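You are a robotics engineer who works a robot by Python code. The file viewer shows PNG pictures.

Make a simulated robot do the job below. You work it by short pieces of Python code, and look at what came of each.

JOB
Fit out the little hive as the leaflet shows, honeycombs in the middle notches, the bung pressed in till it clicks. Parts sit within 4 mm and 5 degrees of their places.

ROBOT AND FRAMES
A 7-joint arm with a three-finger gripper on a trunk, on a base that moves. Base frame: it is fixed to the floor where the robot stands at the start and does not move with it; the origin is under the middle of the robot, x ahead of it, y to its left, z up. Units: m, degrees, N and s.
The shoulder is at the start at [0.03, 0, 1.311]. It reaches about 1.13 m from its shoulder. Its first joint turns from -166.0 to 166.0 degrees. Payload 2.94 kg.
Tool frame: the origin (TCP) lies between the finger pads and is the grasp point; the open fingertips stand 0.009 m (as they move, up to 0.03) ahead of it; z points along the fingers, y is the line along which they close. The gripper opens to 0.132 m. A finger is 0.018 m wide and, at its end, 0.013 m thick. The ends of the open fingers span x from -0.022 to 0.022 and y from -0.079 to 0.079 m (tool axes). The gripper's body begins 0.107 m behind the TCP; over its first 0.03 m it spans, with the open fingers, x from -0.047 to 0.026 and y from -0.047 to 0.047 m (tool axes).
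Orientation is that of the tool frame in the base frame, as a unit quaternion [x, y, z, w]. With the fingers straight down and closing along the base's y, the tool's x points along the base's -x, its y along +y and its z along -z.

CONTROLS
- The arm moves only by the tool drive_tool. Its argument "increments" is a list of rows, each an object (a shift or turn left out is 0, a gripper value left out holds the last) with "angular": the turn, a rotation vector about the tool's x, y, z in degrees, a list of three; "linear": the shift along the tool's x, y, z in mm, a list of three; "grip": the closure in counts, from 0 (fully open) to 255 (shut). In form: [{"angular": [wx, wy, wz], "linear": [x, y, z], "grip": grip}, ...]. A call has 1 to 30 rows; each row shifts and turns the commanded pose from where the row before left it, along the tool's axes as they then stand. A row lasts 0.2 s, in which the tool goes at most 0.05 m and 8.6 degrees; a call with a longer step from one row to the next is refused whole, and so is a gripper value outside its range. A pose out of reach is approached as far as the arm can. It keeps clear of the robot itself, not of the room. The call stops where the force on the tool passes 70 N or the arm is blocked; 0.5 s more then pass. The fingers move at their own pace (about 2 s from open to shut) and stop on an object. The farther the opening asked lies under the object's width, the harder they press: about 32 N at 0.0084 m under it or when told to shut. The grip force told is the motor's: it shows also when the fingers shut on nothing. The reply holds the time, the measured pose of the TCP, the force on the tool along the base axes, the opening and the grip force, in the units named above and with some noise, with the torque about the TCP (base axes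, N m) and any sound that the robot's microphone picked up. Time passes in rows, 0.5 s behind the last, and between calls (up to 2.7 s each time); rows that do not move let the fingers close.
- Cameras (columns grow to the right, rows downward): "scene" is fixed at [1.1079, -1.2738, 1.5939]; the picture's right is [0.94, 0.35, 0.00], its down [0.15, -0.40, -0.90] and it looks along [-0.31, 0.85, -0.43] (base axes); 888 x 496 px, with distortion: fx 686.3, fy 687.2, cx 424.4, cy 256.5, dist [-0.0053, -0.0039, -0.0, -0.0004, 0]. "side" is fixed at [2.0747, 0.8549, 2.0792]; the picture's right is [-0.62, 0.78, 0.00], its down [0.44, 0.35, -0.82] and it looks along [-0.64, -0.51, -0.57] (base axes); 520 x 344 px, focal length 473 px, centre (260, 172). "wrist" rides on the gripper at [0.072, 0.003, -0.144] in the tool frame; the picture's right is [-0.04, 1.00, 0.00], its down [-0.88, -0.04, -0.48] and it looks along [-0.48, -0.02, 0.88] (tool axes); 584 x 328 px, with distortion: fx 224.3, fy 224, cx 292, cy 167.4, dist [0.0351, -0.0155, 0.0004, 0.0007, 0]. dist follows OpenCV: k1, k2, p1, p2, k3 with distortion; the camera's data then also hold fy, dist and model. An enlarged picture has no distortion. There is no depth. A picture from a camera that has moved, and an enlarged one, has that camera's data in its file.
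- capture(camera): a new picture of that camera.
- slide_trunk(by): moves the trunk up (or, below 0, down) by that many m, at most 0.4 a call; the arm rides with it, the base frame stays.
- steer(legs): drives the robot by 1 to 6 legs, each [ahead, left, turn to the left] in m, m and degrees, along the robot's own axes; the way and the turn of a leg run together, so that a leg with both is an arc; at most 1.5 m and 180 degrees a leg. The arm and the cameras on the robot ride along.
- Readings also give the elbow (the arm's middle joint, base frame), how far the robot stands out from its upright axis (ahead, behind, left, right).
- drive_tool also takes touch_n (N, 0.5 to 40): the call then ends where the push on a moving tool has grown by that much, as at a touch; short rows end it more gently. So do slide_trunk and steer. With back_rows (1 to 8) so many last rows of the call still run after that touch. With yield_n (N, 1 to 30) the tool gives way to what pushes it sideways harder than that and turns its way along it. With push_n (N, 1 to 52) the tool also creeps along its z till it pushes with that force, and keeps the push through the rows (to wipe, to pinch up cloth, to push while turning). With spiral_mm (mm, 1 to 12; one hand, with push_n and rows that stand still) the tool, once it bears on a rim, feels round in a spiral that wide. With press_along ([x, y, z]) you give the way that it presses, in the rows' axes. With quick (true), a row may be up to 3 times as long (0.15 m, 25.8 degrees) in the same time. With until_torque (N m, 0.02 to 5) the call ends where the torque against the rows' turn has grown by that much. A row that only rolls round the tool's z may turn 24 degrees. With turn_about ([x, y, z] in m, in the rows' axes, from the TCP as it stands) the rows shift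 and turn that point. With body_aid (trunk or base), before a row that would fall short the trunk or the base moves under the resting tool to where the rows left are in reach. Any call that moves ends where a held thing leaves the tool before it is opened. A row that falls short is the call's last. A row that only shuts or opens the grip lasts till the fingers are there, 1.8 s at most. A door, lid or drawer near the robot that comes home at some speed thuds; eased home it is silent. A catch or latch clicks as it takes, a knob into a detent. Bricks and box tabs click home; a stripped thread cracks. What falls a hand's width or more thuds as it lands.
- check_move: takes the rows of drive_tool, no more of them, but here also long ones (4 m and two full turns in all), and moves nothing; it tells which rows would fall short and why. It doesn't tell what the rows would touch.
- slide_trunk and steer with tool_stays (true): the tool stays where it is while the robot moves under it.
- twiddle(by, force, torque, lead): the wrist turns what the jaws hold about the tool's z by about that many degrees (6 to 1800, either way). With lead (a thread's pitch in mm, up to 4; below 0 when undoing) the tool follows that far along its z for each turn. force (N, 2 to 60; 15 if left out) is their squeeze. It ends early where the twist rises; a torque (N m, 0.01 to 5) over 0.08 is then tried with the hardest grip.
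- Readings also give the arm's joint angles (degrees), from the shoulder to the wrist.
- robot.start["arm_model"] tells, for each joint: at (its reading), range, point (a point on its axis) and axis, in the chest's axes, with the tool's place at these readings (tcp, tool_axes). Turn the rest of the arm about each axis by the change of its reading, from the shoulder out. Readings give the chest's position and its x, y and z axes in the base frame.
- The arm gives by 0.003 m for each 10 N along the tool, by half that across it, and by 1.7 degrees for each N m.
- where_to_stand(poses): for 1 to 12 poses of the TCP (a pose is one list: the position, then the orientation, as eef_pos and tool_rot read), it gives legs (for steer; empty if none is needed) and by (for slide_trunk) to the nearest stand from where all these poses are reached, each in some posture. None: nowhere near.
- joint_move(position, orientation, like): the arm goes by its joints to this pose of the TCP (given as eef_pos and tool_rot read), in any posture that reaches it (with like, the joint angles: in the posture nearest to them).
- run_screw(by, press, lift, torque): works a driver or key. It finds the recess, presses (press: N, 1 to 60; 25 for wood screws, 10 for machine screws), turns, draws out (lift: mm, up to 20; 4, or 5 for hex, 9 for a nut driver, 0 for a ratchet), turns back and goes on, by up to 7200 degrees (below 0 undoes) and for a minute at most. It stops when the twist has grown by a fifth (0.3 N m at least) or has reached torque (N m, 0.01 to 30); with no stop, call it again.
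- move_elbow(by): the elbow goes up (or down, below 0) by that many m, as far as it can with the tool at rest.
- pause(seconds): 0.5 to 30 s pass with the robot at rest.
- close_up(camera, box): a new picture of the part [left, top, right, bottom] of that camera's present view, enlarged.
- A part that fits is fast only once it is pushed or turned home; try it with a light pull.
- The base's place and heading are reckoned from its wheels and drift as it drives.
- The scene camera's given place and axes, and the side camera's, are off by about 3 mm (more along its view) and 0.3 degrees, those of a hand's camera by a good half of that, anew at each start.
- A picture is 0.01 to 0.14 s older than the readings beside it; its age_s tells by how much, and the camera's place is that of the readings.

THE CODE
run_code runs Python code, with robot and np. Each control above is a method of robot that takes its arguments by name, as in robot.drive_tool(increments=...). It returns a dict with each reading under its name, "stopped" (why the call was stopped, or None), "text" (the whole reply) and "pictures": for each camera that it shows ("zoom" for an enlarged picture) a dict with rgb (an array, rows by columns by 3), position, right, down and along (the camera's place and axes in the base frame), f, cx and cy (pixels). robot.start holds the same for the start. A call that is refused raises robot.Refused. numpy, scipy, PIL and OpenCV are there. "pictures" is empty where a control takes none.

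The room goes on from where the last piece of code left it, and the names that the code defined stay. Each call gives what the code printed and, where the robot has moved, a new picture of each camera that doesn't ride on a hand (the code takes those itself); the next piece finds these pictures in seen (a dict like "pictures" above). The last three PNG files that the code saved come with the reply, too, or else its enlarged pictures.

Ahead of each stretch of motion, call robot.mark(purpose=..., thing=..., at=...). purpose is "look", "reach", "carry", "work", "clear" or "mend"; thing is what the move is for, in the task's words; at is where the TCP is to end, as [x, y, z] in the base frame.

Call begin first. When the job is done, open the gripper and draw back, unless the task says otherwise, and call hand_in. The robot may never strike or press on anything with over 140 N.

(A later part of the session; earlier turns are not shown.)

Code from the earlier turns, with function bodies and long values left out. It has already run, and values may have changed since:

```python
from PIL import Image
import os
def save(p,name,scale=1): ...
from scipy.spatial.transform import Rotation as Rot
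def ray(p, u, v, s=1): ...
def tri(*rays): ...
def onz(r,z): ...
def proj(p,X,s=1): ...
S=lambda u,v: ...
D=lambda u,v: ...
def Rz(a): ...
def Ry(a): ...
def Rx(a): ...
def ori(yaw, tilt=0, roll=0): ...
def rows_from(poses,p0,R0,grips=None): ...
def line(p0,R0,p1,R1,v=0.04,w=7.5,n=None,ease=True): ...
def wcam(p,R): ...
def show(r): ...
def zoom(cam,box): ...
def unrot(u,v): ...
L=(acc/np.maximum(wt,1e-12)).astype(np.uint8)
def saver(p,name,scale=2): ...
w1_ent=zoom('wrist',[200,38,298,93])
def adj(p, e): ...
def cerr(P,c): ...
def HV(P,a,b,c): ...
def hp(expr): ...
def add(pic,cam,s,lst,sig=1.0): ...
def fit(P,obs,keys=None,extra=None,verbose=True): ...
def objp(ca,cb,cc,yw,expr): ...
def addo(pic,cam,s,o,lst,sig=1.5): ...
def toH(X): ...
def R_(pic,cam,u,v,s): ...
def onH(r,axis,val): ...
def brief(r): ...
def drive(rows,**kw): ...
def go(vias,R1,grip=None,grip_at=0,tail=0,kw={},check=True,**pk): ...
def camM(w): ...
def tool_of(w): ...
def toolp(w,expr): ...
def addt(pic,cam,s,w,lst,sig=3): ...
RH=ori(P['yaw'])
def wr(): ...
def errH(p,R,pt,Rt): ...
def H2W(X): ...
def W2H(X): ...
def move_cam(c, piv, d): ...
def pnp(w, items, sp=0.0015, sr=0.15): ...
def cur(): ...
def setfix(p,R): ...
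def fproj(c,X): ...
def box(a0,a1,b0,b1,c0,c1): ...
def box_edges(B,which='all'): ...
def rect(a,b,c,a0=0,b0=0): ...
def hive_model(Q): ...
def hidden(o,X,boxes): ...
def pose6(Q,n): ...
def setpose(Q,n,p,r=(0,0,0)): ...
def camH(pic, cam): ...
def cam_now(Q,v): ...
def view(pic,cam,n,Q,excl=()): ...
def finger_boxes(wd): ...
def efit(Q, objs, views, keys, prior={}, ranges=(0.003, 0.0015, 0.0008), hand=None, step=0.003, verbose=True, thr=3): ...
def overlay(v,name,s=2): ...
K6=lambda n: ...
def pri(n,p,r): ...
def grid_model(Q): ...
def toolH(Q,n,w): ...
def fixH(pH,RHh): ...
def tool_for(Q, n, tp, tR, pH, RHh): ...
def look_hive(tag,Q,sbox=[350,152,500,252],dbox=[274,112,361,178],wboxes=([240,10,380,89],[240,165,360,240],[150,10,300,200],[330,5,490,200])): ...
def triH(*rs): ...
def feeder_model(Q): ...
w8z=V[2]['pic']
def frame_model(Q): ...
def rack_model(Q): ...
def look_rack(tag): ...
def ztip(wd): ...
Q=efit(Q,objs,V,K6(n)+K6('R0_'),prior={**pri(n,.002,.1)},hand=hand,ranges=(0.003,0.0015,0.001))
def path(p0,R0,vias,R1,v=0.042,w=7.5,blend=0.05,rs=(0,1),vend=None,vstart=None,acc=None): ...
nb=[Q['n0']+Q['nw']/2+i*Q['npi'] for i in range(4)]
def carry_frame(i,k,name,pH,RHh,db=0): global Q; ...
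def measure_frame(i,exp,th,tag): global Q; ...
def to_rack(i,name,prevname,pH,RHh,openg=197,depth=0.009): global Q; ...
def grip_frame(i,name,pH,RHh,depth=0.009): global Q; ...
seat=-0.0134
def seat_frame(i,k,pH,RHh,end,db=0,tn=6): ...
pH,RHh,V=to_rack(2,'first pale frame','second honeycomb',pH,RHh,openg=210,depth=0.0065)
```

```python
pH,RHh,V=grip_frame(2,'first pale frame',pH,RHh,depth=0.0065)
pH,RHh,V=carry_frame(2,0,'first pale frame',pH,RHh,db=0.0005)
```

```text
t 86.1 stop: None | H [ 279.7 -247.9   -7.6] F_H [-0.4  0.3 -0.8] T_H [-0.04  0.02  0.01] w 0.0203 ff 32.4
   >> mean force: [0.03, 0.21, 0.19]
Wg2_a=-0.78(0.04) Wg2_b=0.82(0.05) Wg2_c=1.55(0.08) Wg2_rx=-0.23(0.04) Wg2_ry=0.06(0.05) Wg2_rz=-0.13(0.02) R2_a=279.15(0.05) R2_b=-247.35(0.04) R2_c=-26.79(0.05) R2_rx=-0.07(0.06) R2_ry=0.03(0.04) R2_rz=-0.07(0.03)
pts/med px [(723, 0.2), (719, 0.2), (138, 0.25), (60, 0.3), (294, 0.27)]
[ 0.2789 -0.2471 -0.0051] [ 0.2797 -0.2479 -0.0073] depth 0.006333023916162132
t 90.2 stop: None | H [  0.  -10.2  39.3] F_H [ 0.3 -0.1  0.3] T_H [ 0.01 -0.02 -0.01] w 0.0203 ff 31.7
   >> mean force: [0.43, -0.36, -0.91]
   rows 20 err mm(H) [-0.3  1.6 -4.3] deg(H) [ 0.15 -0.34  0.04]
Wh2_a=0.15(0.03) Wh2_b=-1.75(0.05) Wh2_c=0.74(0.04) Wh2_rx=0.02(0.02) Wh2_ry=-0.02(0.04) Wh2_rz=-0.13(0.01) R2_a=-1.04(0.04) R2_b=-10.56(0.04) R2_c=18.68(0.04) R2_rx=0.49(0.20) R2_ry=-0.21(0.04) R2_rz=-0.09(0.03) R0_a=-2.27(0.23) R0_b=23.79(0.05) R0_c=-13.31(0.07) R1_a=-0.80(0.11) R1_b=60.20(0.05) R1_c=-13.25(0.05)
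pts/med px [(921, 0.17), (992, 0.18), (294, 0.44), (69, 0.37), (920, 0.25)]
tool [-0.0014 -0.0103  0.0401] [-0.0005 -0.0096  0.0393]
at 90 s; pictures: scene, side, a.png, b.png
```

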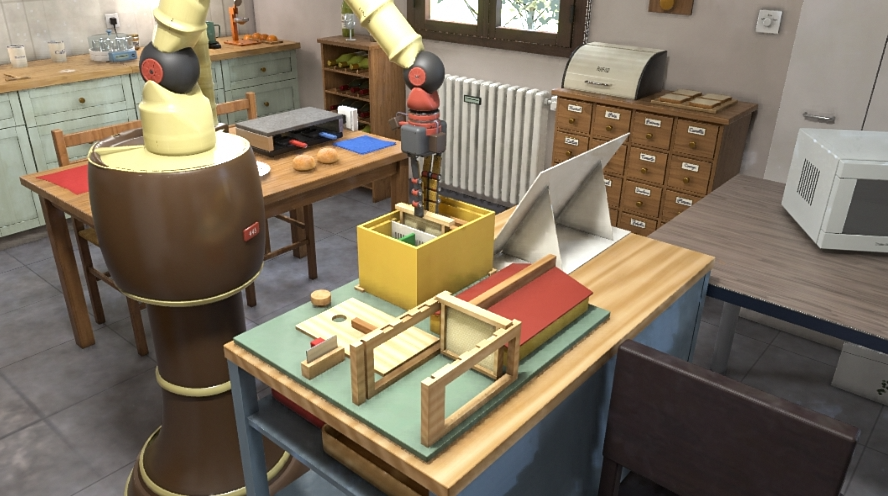

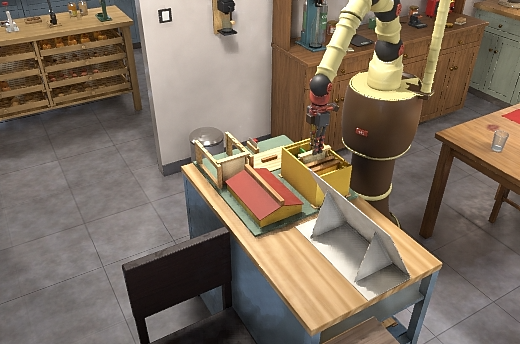

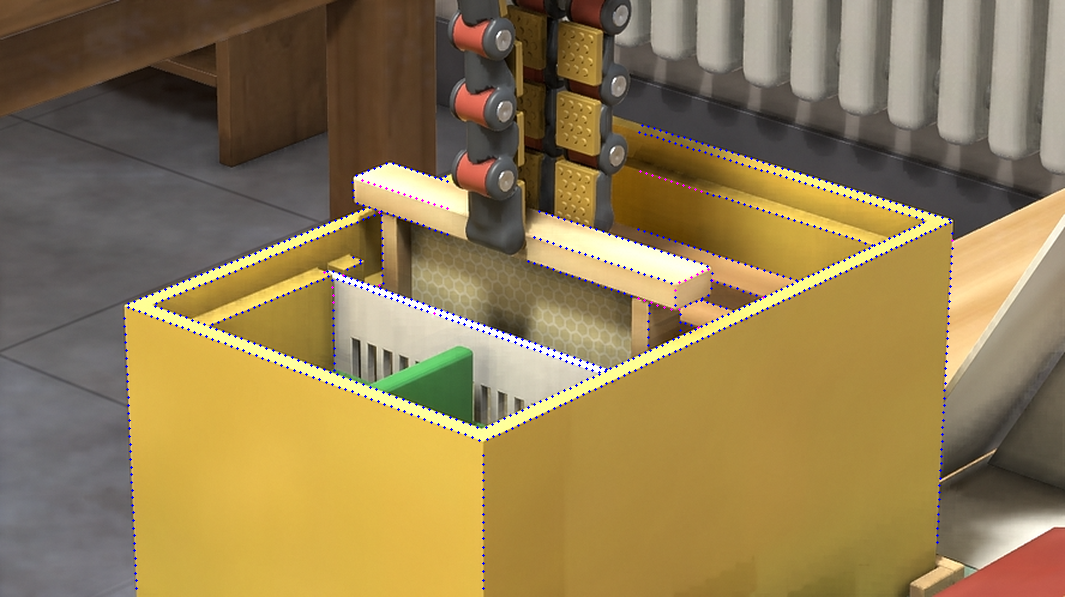

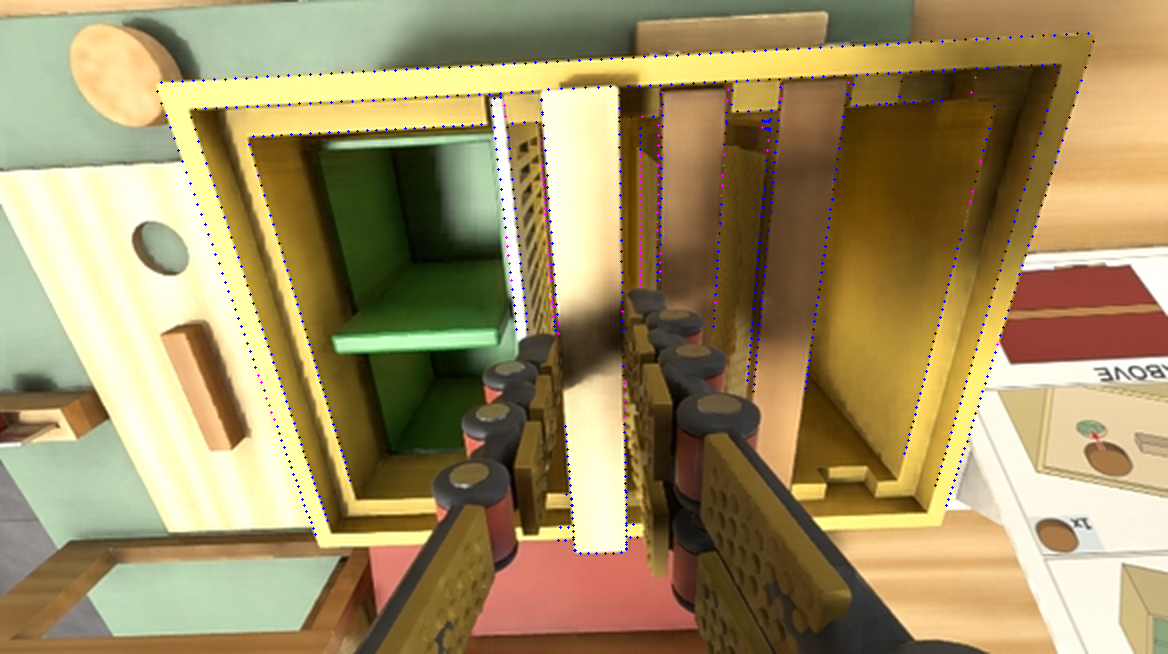

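```python
Q['R0_a']=0.0003;Q['R1_a']=0.0
pH,RHh,V=seat_frame(2,0,pH,RHh,-0.0075,db=0.0003,tn=5)
s_=zoom('scene',[385,210,445,250]); saver(s_,'a.png',1.2)
```

```text
t 92.2 stop: None | H [  0.2 -11.8  13. ] F_H [-0.1  0.9 -0.2] T_H [-0.02  0.01 -0.04] w 0.0203 ff 31.7
Ws2_a=-0.51(0.02) Ws2_b=-0.81(0.04) Ws2_c=1.23(0.03) Ws2_rx=-0.01(0.02) Ws2_ry=-0.04(0.03) Ws2_rz=-0.15(0.01) R2_a=-0.42(0.11) R2_b=-11.37(0.04) R2_c=-6.66(0.05) R2_rx=0.72(0.29) R2_ry=-0.28(0.05) R2_rz=-0.08(0.03) R0_a=0.23(0.05) R0_b=23.82(0.05) R0_c=-13.34(0.06) R1_a=-0.80(0.07) R1_b=60.21(0.05) R1_c=-13.24(0.04)
pts/med px [(914, 0.18), (990, 0.17), (305, 0.48), (89, 0.37), (925, 0.26)]
tool [-0.0004 -0.0111  0.0148] [ 0.0001 -0.0112  0.0132]
at 92 s; pictures: scene, side, b.png, a.png
```

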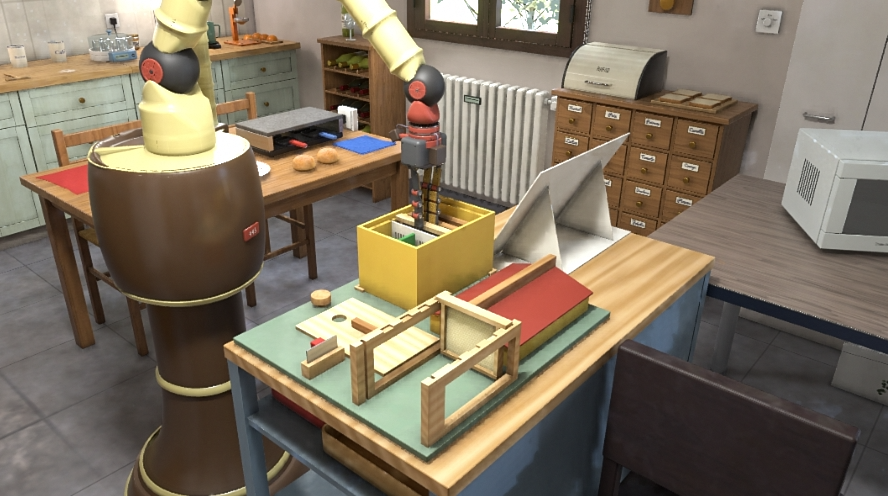

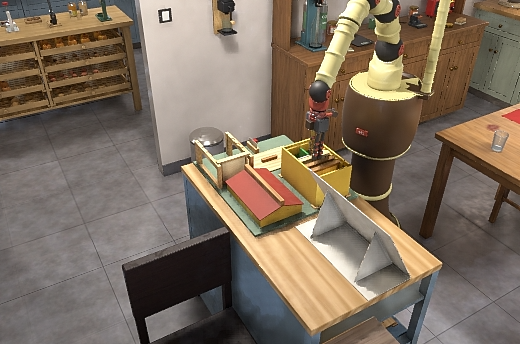

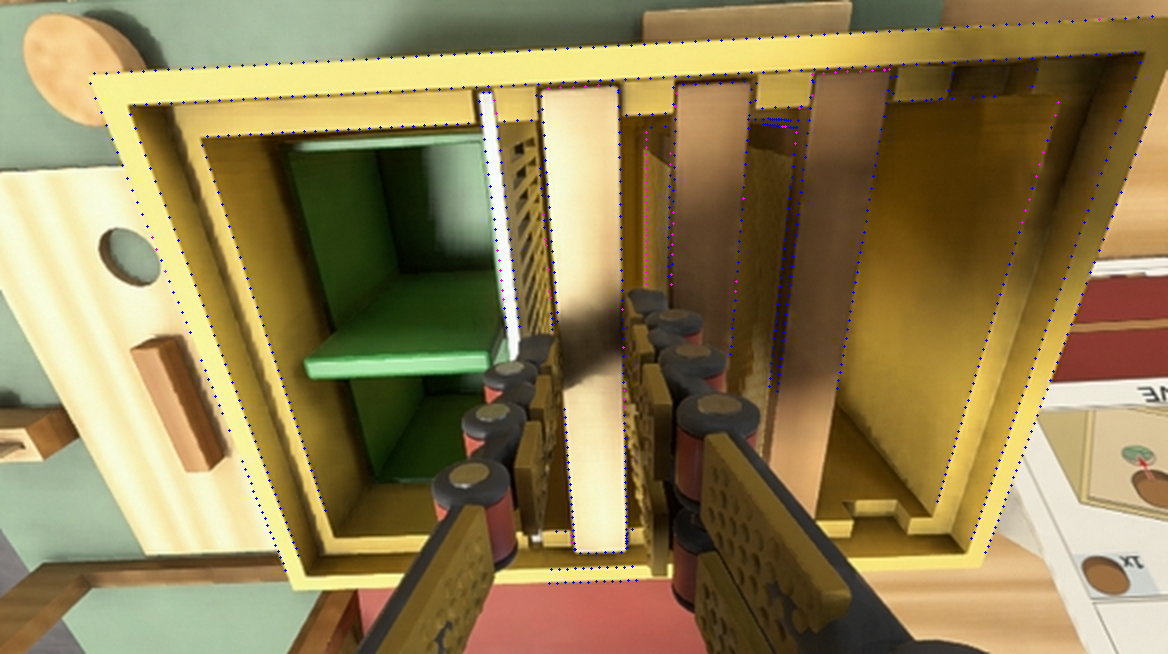

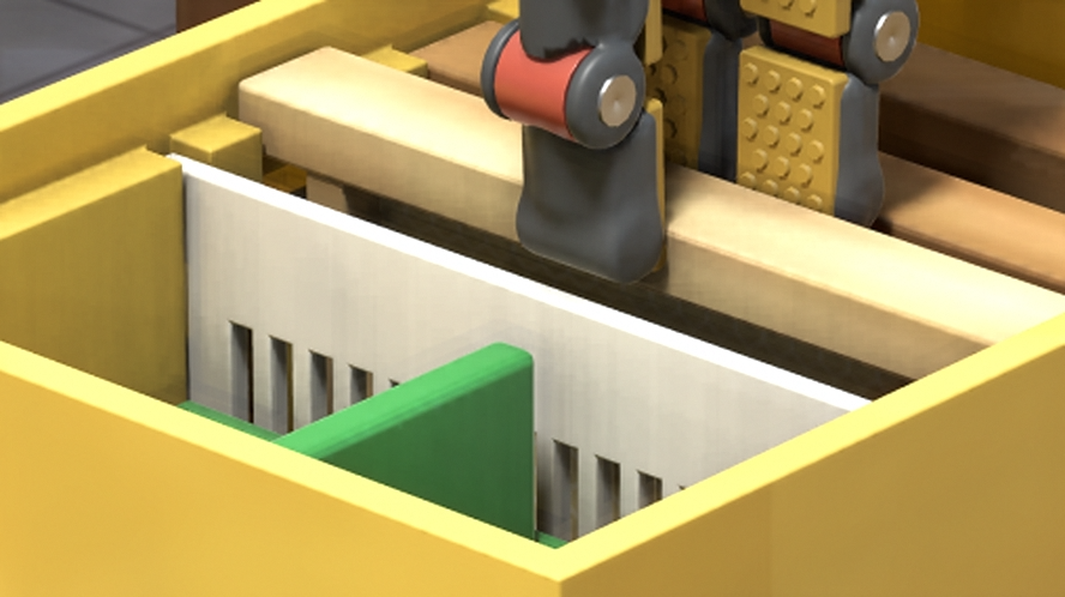

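```python
robot.mark(purpose='clear',thing='first pale frame',at=list(H2W([pH[0],pH[1],0.06])))
r=drive([{'grip':209}])
placed=[0,1]
pH,RHh,V=measure_frame(2,np.array([0,nb[0],seat]),pH,'o2'); os.remove('b.png')
```

```text
t 92.9 stop: None | H [ -0.8 -11.7  13.7] F_H [-0.1 -1.  -0.1] T_H [ 0.   -0.01  0.01] w 0.024 ff 0.3
   >> mean force: [-0.08, -0.18, 0.01]
Wo2_a=-0.66(0.02) Wo2_b=-0.16(0.04) Wo2_c=0.09(0.03) Wo2_rx=0.16(0.02) Wo2_ry=-0.06(0.03) Wo2_rz=-0.08(0.01) R2_a=-1.64(0.05) R2_b=-11.22(0.04) R2_c=-13.25(0.04) R2_rx=0.84(0.22) R2_ry=-0.19(0.05) R2_rz=-0.11(0.03) R0_a=-4.26(0.12) R0_b=23.76(0.05) R0_c=-13.31(0.05) R1_a=-2.52(0.05) R1_b=60.16(0.05) R1_c=-13.22(0.04)
pts/med px [(872, 0.16), (951, 0.17), (284, 0.46), (113, 0.31), (945, 0.24)]
tool [-0.0009 -0.0111  0.0138] [-0.0006 -0.0115  0.0137]
at 93 s; pictures: scene, side, a.png
```

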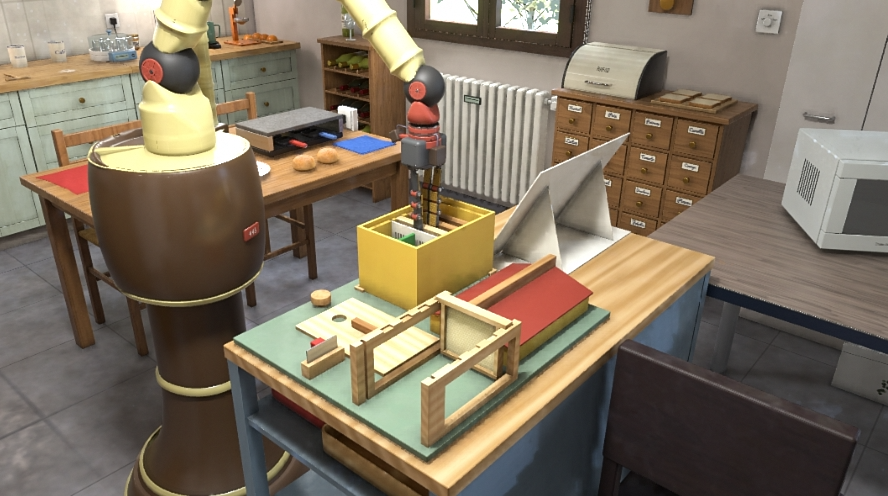

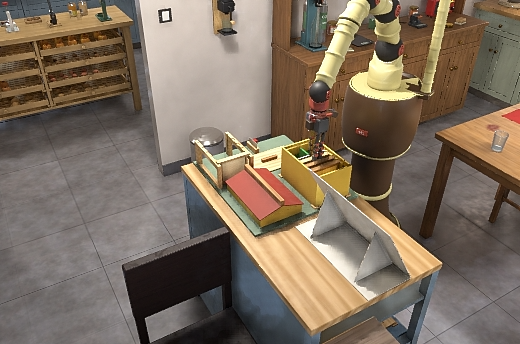

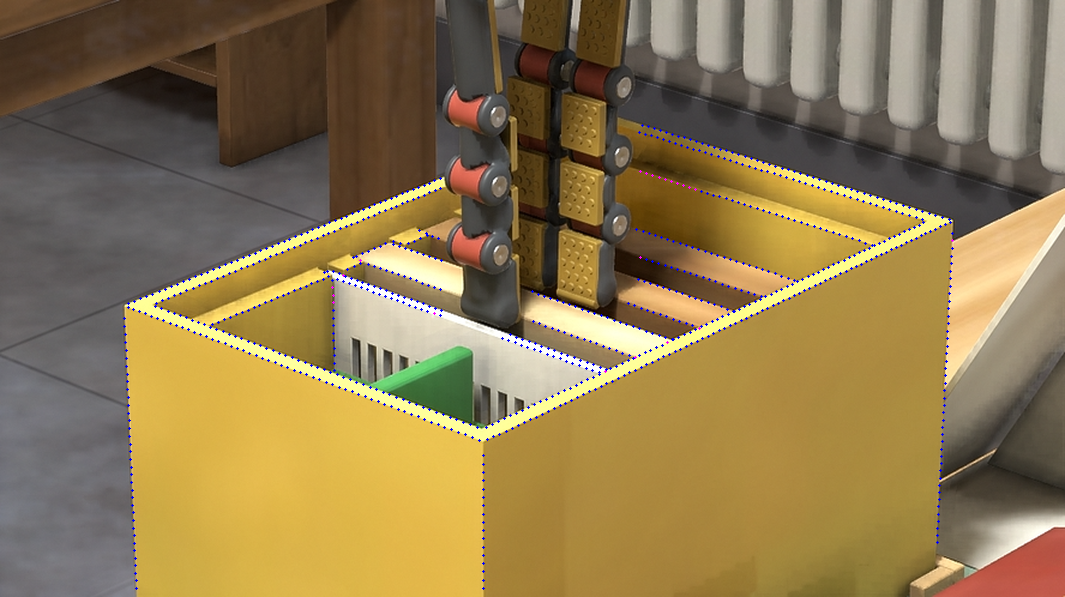

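```python
placed=[0,1,2]; Q['R0_a']=0.0003;Q['R1_a']=-0.0005;Q['R2_a']=-0.0005; Q['R2_rx']=0;Q['R1_rx']=0;Q['R0_rx']=0
fixH(pH,RHh); i=3
a,b=Q['R3_a'],Q['R3_b']
robot.mark(purpose='reach',thing='second pale frame',at=list(H2W([a,b,Q['R3_c']-0.006+0.028])))
r=go([H2W([pH[0],pH[1],0.075]),H2W([a,b,0.075]),H2W([a,b,0.02])],RH,grip=197,grip_at=4,blend=[(0.04,0.07),(0.09,0.045)],rs=(0.13,0.9),tail=2,vstart=0.006)
w,n,V,hand=look_rack('r3')
Q=efit(Q,[(rack_model,'K_'),(frame_model,'R3_')],V,K6(n)+['R3_a','R3_b','R3_rz'],prior={**pri(n,.002,.1)},hand=hand,ranges=(0.003,0.0015,0.001))
pH,RHh=toolH(Q,n,w); print(pH,hand[0]); overlay(V[4],'b.png',1.5)
w_roof=zoom('wrist',[290,0,584,200]); w_roof_full=w; Q_roofpose=pose6(Q,n)
```

```text
t 96.1 stop: None | H [ 283.6 -202.4   19.2] F_H [ 0.6 -0.6 -0.4] T_H [-0.01 -0.04  0.  ] w 0.0298 ff 0.0
   >> mean force: [0.62, 0.01, -0.2]
   rows 15 err mm(H) [ 4.2 -0.7 -0.7] deg(H) [0.22 0.11 0.03]
Wr3_a=-1.42(0.10) Wr3_b=-0.21(0.08) Wr3_c=1.19(0.12) Wr3_rx=-0.06(0.08) Wr3_ry=-0.05(0.09) Wr3_rz=-0.09(0.03) R3_a=279.05(0.06) R3_b=-201.08(0.05) R3_rz=0.02(0.03)
pts/med px [(621, 0.17), (522, 0.18), (62, 0.16), (64, 0.23), (189, 0.21)]
[ 0.2816 -0.201   0.0206] [ 0.2834 -0.2018  0.0193]
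at 96 s; pictures: scene, side, b.png
```

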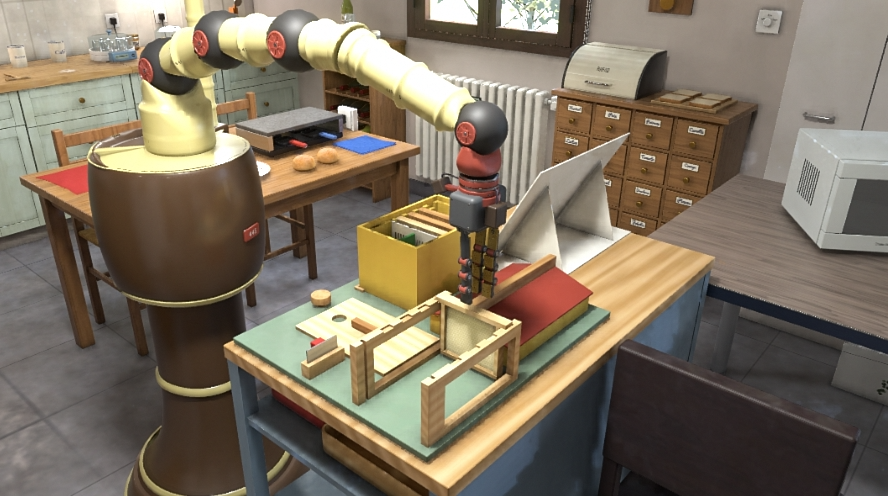

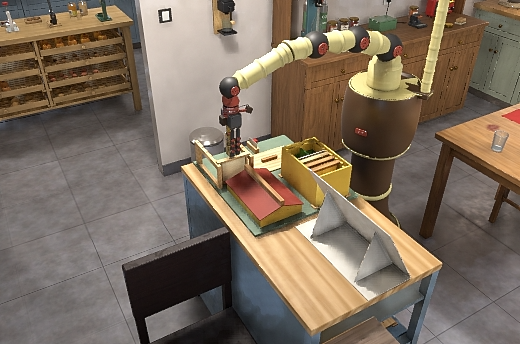

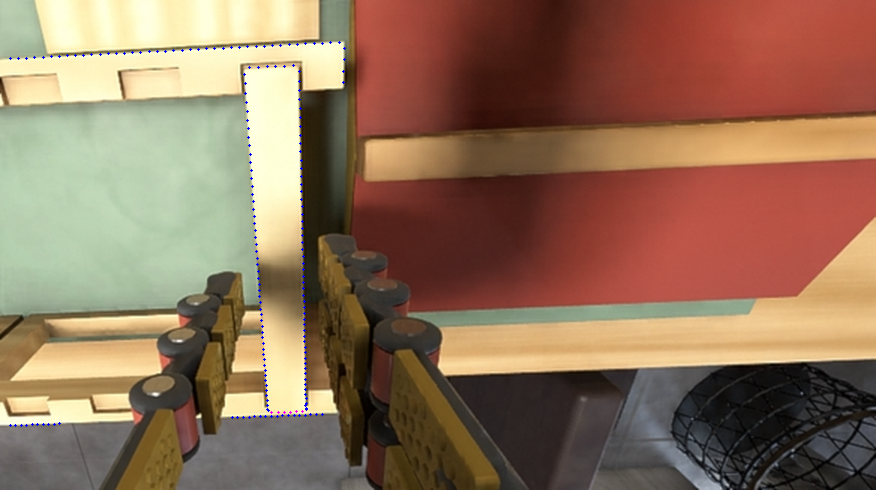

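```python
pH,RHh,V=grip_frame(3,'second pale frame',pH,RHh,depth=0.006)
def measure_frame(i,exp,th,tag):
    global Q
    on=f'R{i}_'
    w,n,V,hand=look_hive(tag,Q,sbox=[350,175,500,275],dbox=[274,122,361,188],wboxes=([210,0,390,101],[230,150,400,246],[20,0,480,260]))
    setpose(Q,n,(-0.0008,0,0.0012)); setpose(Q,on,exp+hand[0]+[-0.0008,0.0004,0.001]-th)
    ob=[(hive_model,None),(grid_model,'G_'),(frame_model,on)]+[(frame_model,f'R{j}_') for j in placed]
    Q=efit(Q,ob,V,K6(n)+K6(on)+[f'R{j}_{k}' for j in placed for k in 'bc'],prior={**pri(n,.002,.1),**pri(on,.004,.7)},hand=hand,ranges=(0.003,0.002,0.001))
    overlay(V[0],'a.png',1.2);overlay(V[4],'b.png',2)
    pH,RHh=toolH(Q,n,w); print('tool',pH,hand[0]); return pH,RHh,V
pH,RHh,V=carry_frame(3,3,'second pale frame',pH,RHh,db=-0.0003); os.remove('a.png')
```

```text
t 99.1 stop: None | H [ 279.2 -200.1   -5.4] F_H [ 1.4 -0.4  0.9] T_H [ 0.   -0.09  0.02] w 0.0197 ff 32.7
   >> mean force: [0.11, -0.27, -0.1]
Wg3_a=-0.90(0.06) Wg3_b=1.57(0.07) Wg3_c=0.36(0.13) Wg3_rx=0.02(0.08) Wg3_ry=-0.05(0.08) Wg3_rz=-0.11(0.03) R3_a=277.85(0.05) R3_b=-199.86(0.05) R3_c=-26.30(0.05) R3_rx=-0.00(0.06) R3_ry=-0.07(0.04) R3_rz=0.08(0.03)
pts/med px [(598, 0.18), (491, 0.19), (55, 0.14), (49, 0.15), (153, 0.24)]
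[ 0.2771 -0.1996 -0.0043] [ 0.2788 -0.2005 -0.0051] depth 0.006004341737803707
t 104.1 stop: None | H [ 0.8 93.8 41.8] F_H [-0.3  1.2 -0.3] T_H [-0.01  0.03  0.01] w 0.0197 ff 32.0
   >> mean force: [0.21, -0.18, -0.63]
   rows 21 err mm(H) [ 1.2 -1.7 -1.9] deg(H) [-0.04  0.13  0.07]
Wh3_a=-1.54(0.03) Wh3_b=-0.24(0.04) Wh3_c=0.71(0.08) Wh3_rx=0.01(0.03) Wh3_ry=-0.27(0.03) Wh3_rz=0.04(0.01) R3_a=-1.02(0.05) R3_b=93.87(0.04) R3_c=21.67(0.04) R3_rx=0.69(0.20) R3_ry=-0.05(0.04) R3_rz=0.04(0.02) R0_b=23.62(0.04) R0_c=-13.18(0.04) R1_b=60.32(0.05) R1_c=-13.35(0.05) R2_b=-11.44(0.05) R2_c=-13.20(0.05)
pts/med px [(1136, 0.21), (948, 0.15), (259, 0.5), (78, 0.42), (1144, 0.29)]
tool [-0.0016  0.0942  0.0434] [0.0005 0.094  0.0421]
at 104 s; pictures: scene, side, b.png
```

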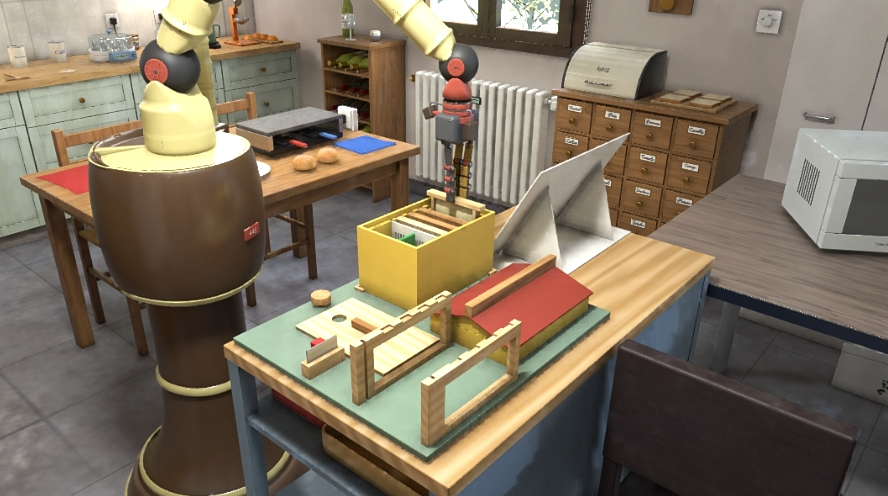

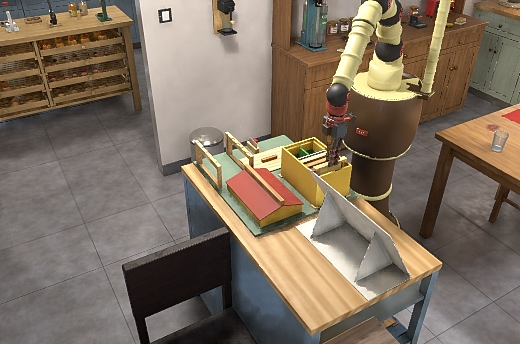

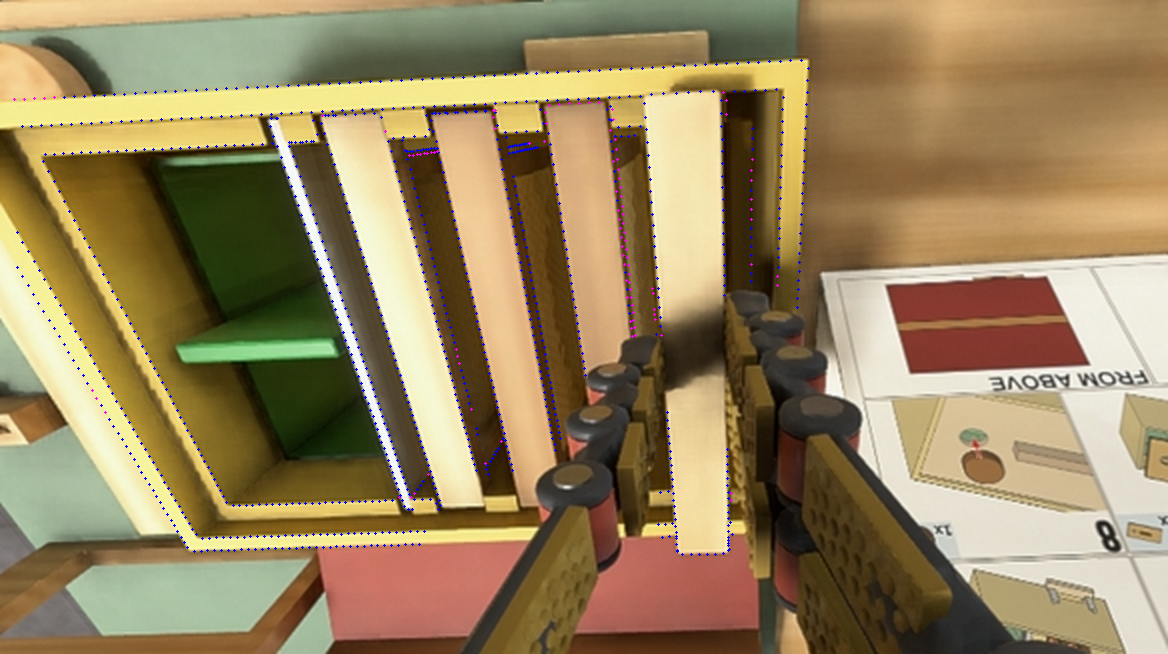

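```python
pH,RHh,V=seat_frame(3,3,pH,RHh,-0.005,db=0.0,tn=4)
```

```text
t 106.1 stop: None | H [ 1.1 94.7 16.4] F_H [0.3 0.9 0.7] T_H [ 0.01  0.   -0.03] w 0.0197 ff 32.3
Ws3_a=-0.42(0.02) Ws3_b=-1.21(0.03) Ws3_c=1.05(0.05) Ws3_rx=0.05(0.02) Ws3_ry=-0.24(0.03) Ws3_rz=0.04(0.01) R3_a=0.25(0.05) R3_b=94.79(0.03) R3_c=-4.45(0.04) R3_rx=0.90(0.23) R3_ry=-0.08(0.04) R3_rz=0.06(0.03) R0_b=23.73(0.05) R0_c=-13.22(0.04) R1_b=60.36(0.04) R1_c=-13.25(0.05) R2_b=-11.43(0.05) R2_c=-13.21(0.05)
pts/med px [(1138, 0.2), (919, 0.15), (233, 0.49), (86, 0.21), (1091, 0.29)]
tool [-0.0003  0.0951  0.0174] [0.0007 0.0953 0.0164]
at 106 s; pictures: scene, side, b.png
```

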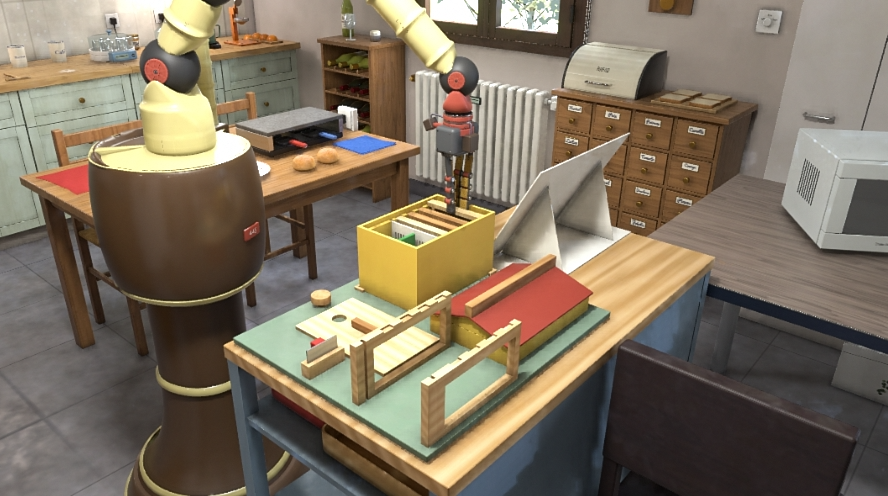

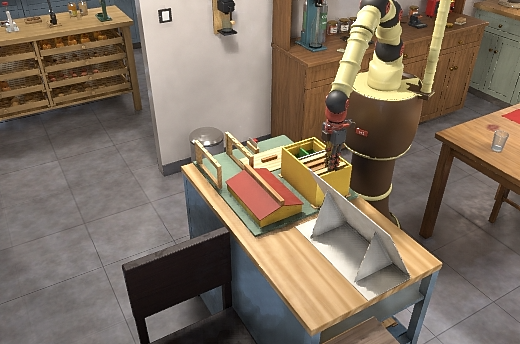

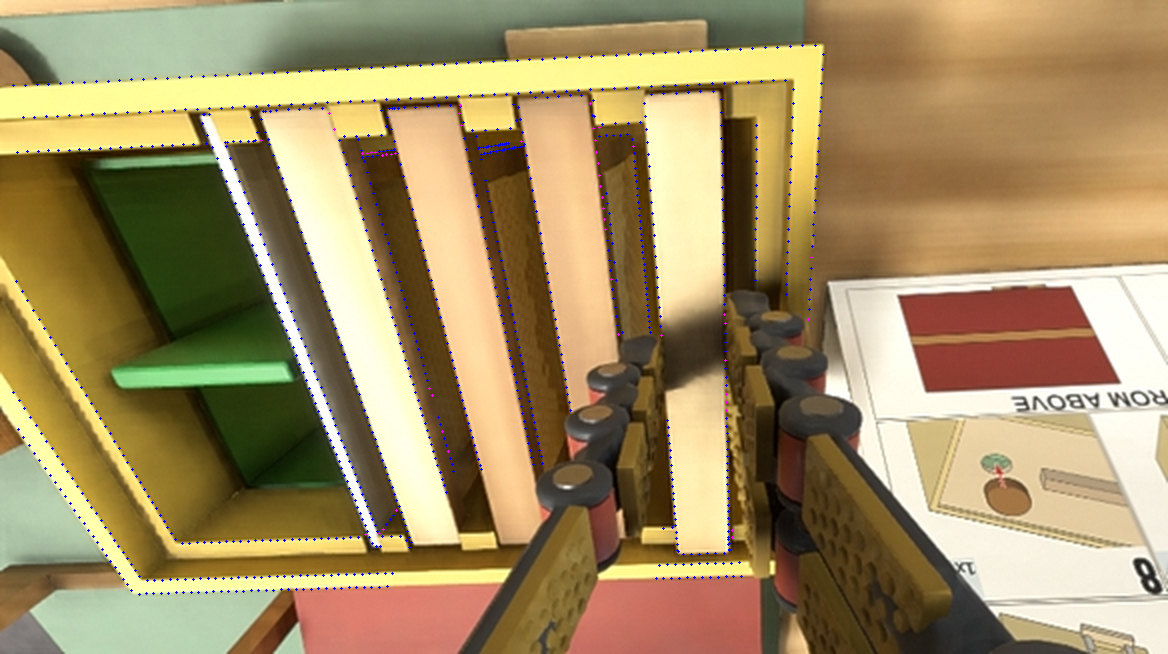

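```python
r=drive([{'linear':[0,0.7,0.4]},{}])
robot.mark(purpose='clear',thing='second pale frame',at=list(H2W([pH[0],pH[1],0.06])))
r=drive([{'grip':209}])
pH,RHh,V=measure_frame(3,np.array([0,nb[3],seat]),pH+[0,0.0007,-0.0007],'o3'); os.remove('a.png')
```

```text
t 106.7 stop: None | H [ 1.1 95.7 15. ] F_H [-0.2  0.  -0.8] T_H [ 0.    0.   -0.03] w 0.0197 ff 32.7
t 107.7 stop: None | H [ 1.1 96.1 15.3] F_H [-0.  -0.5  0.6] T_H [0.04 0.01 0.01] w 0.0241 ff 0.0
   >> mean force: [-0.1, -0.5, 0.11]
Wo3_a=-0.56(0.02) Wo3_b=0.10(0.03) Wo3_c=-0.21(0.05) Wo3_rx=0.09(0.02) Wo3_ry=-0.21(0.03) Wo3_rz=0.05(0.01) R3_a=-0.37(0.05) R3_b=96.17(0.03) R3_c=-13.26(0.04) R3_rx=1.50(0.17) R3_ry=-0.05(0.04) R3_rz=0.07(0.02) R0_b=23.69(0.05) R0_c=-13.21(0.04) R1_b=60.34(0.04) R1_c=-13.30(0.05) R2_b=-11.45(0.05) R2_c=-13.20(0.05)
pts/med px [(1106, 0.19), (898, 0.15), (246, 0.5), (112, 0.16), (1152, 0.28)]
tool [-0.0004  0.0961  0.0167] [0.0007 0.0961 0.0159]
at 108 s; pictures: scene, side, b.png
```

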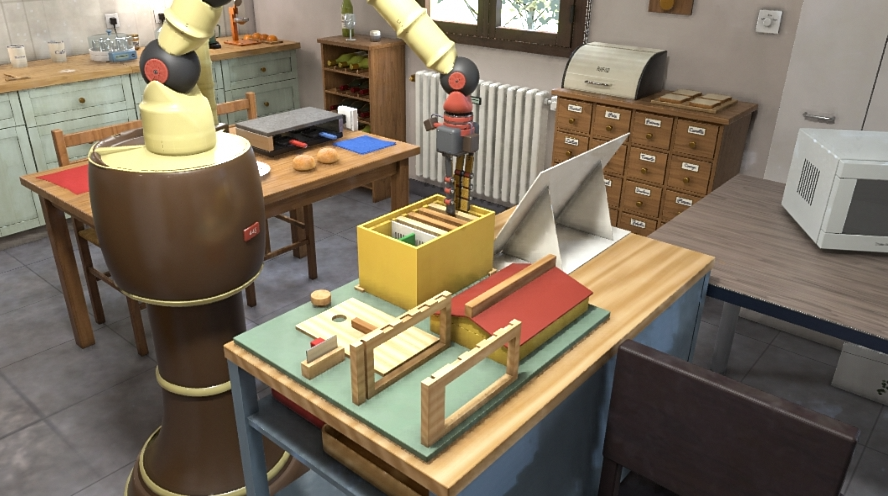

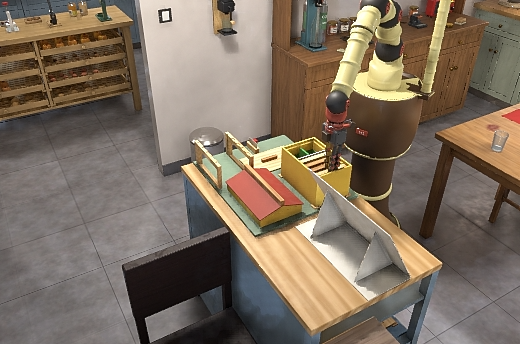

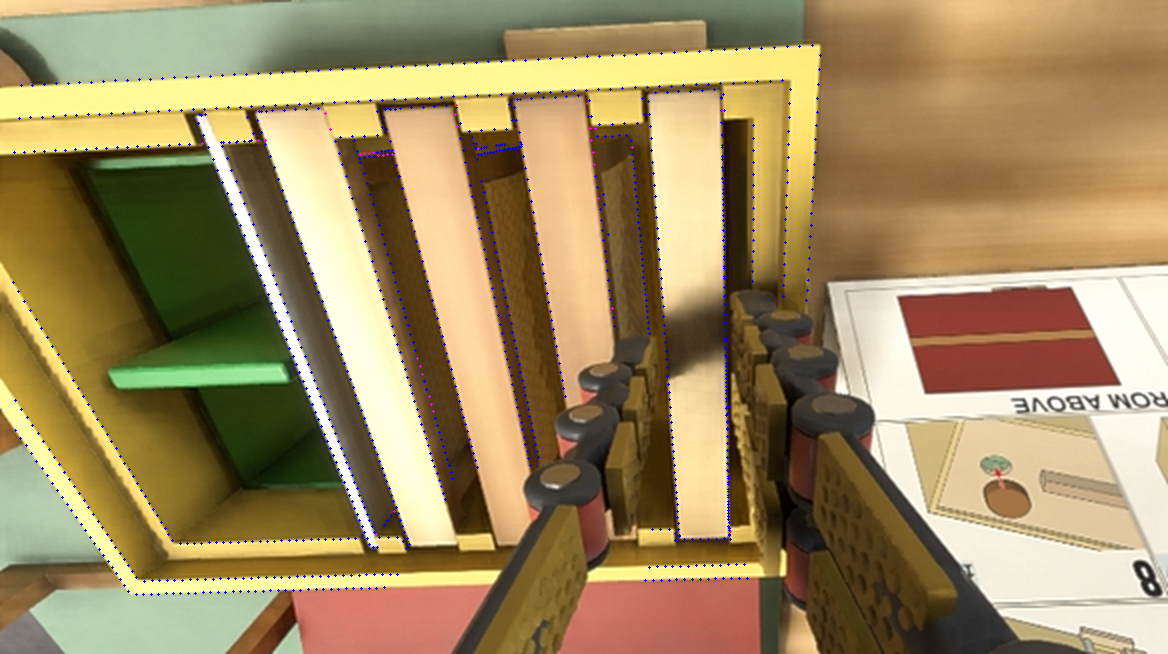

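```python
placed=[0,1,2,3]; Q['R3_rx']=0; pH_last,RH_last=pH,RHh
def camQ(pic,cam,n): return cam_now(Q,dict(c=camH(pic,cam),n=n,piv=W2H(tool_of(pic)[0]) if cam=='wrist' else np.zeros(3)))
def onP(c,u,v,s,axis,val):
    o,d=ray(c,u,v,s); return np.round((o+d*(val-o[axis])/d[axis])*1000,1)
c=camQ(w1_ent,'wrist','W1_'); A=Q['A']
for nm,u,v in [('R outer back',328,415),('R inner back',374,447),('L outer back',924,775),('L inner back',886,751),('hole top R',483,404),('hole top L',826,614),('hole bot R',497,348),('hole bot L',833,561)]: print(nm,onP(c,u,v,2.5,0,-A))
zt_=onP(c,924,775,2.5,0,-A)[2]/1000
for nm,u,v in [('R block in front',385,420),('R lip in back',436,449),('R lip in front',447,430),('R outer front',349,373),('L lip in back',856,700),('L lip in front',864,685),('L outer front',951,738),('L block in front',899,728)]: print(nm,onP(c,u,v,2.5,2,zt_))
af=onP(c,951,738,2.5,2,zt_)[0]/1000
for u,v in [(399,228),(493,285),(886,536),(967,584)]: print('bottom',onP(c,u,v,2.5,0,af))
zb=onP(c,886,536,2.5,0,af)[2]/1000
print('board',onP(c,436,112,2.5,2,zb),onP(c,1040,508,2.5,2,zb))
s_sl=zoom('scene',[290,328,366,382]); saver(s_sl,'a.png',1.4)
d_sl=zoom('side',[228,130,270,158]); saver(d_sl,'b.png',2)
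```

```text
R outer back [ -84.7   18.4 -100.7]
R inner back [-84.7  24.4 -99.8]
L outer back [-84.7 101.6 -99.9]
L inner back [ -84.7   95.8 -100.1]
hole top R [ -84.7   35.1 -122.3]
hole top L [ -84.7   84.7 -122.4]
hole bot R [ -84.7   34.8 -136.4]
hole bot L [ -84.7   84.5 -135.6]
R block in front [-88.6  24.2 -99.9]
R lip in back [-88.8  30.7 -99.9]
R lip in front [-91.8  30.7 -99.9]
R outer front [-91.5  18.3 -99.9]
L lip in back [-89.   88.9 -99.9]
L lip in front [-91.5  88.7 -99.9]
L outer front [-91.5 101.7 -99.9]
L block in front [-88.8  95.5 -99.9]
bottom [ -91.5   18.3 -136.8]
bottom [ -91.5   31.  -137.3]
bottom [ -91.5   88.8 -136.7]
bottom [ -91.5  101.6 -137.5]
board [-107.4   16.2 -136.7] [-107.2  103.7 -136.7]
at 108 s; pictures: a.png, b.png
```

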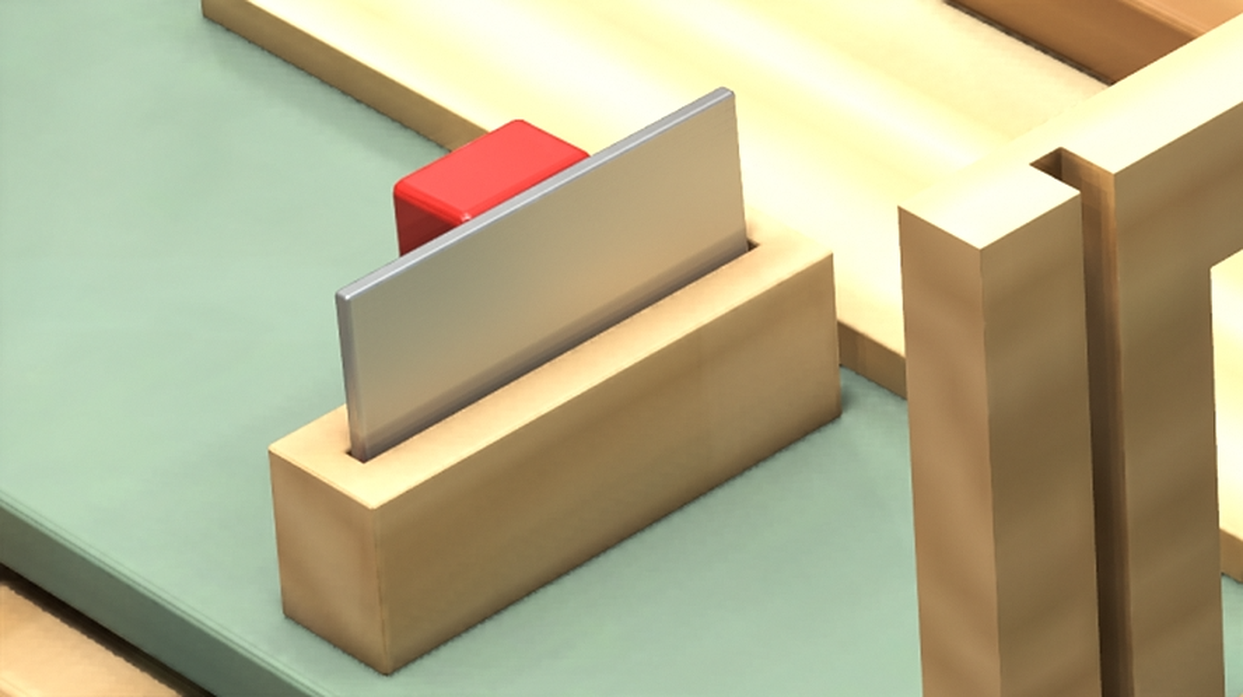

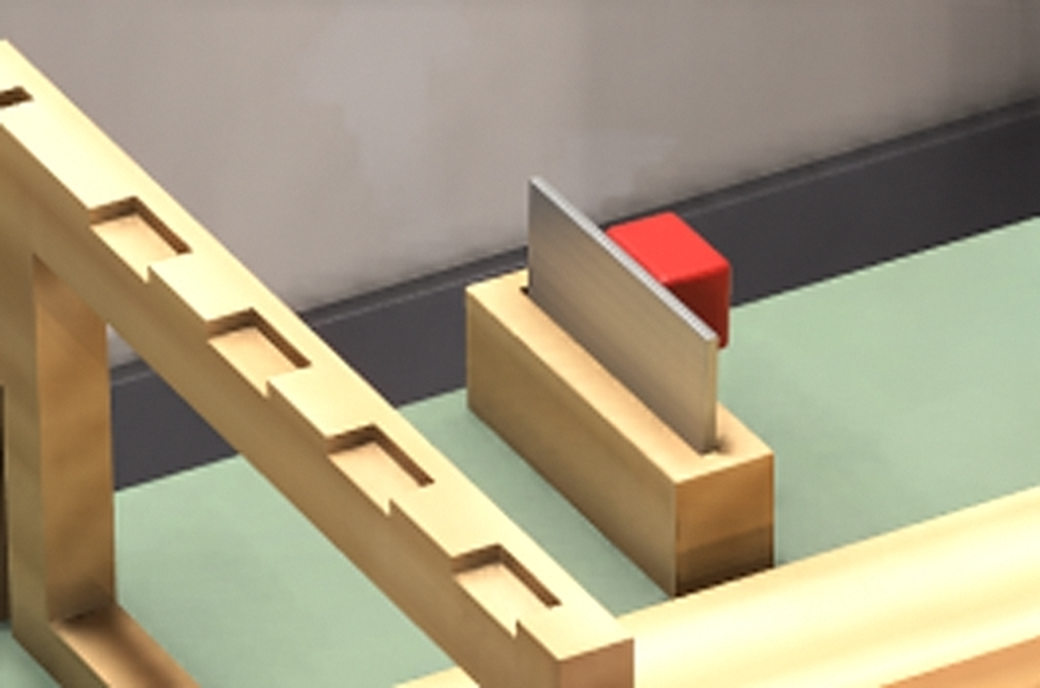

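```python
cS=camQ(s_sl,'scene','S_'); cD=camQ(d_sl,'side','D_'); cW=camQ(w8z,'wrist','W8_')
def T(*a):
    X,res=tri(*[ray(*x) for x in a]); return np.round(X*1000,1),res
print('plate R top back',T((cS,350,296,1.4),(cD,528,181,2),(cW,220,276,2)))
print('plate L top back',T((cS,735,93,1.4),(cD,708,343,2),(cW,267,467,2)))
print('knob R front top',T((cS,392,188,1.4),(cD,671,211,2)))
print('knob L front top',T((cS,519,117,1.4),(cD,731,264,2)))
print('holder far R top',T((cS,374,509,1.4),(cD,466,287,2)),'far L top',T((cS,833,253,1.4),(cD,677,483,2)))
print('holder near R',onP(cS,268,449,1.4,2,-0.1215))
X=T((cS,519,117,1.4),(cD,731,264,2))[0]/1000
print('knob bottom',onP(cD,727,346,2,1,X[1]))
# proportions from the leaflet
Image.fromarray(L[680:900,680:900]).resize((880,880),Image.BICUBIC).save('a.png')
Image.fromarray(L[1250:1400,720:900]).resize((900,750),Image.BICUBIC).save('b.png')
```

```text
plate R top back (array([  83.6, -412.2,  -97.2]), array([0.4, 0.4, 0.2]))
plate L top back (array([  83.7, -343.3,  -97.5]), array([0.4, 0.7, 0.7]))
knob R front top (array([  64.8, -389.5,  -98.5]), array([0.2, 0.2]))
knob L front top (array([  64.7, -366.4,  -98.2]), array([0.1, 0.1]))
holder far R top (array([  94.1, -419.3, -122.4]), array([0.2, 0.2])) far L top (array([  94.1, -336.2, -122.4]), array([0.1, 0.1]))
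holder near R [  73.8 -420.6 -121.5]
knob bottom [  65.6 -366.4 -116.5]
at 108 s; pictures: a.png, b.png
```

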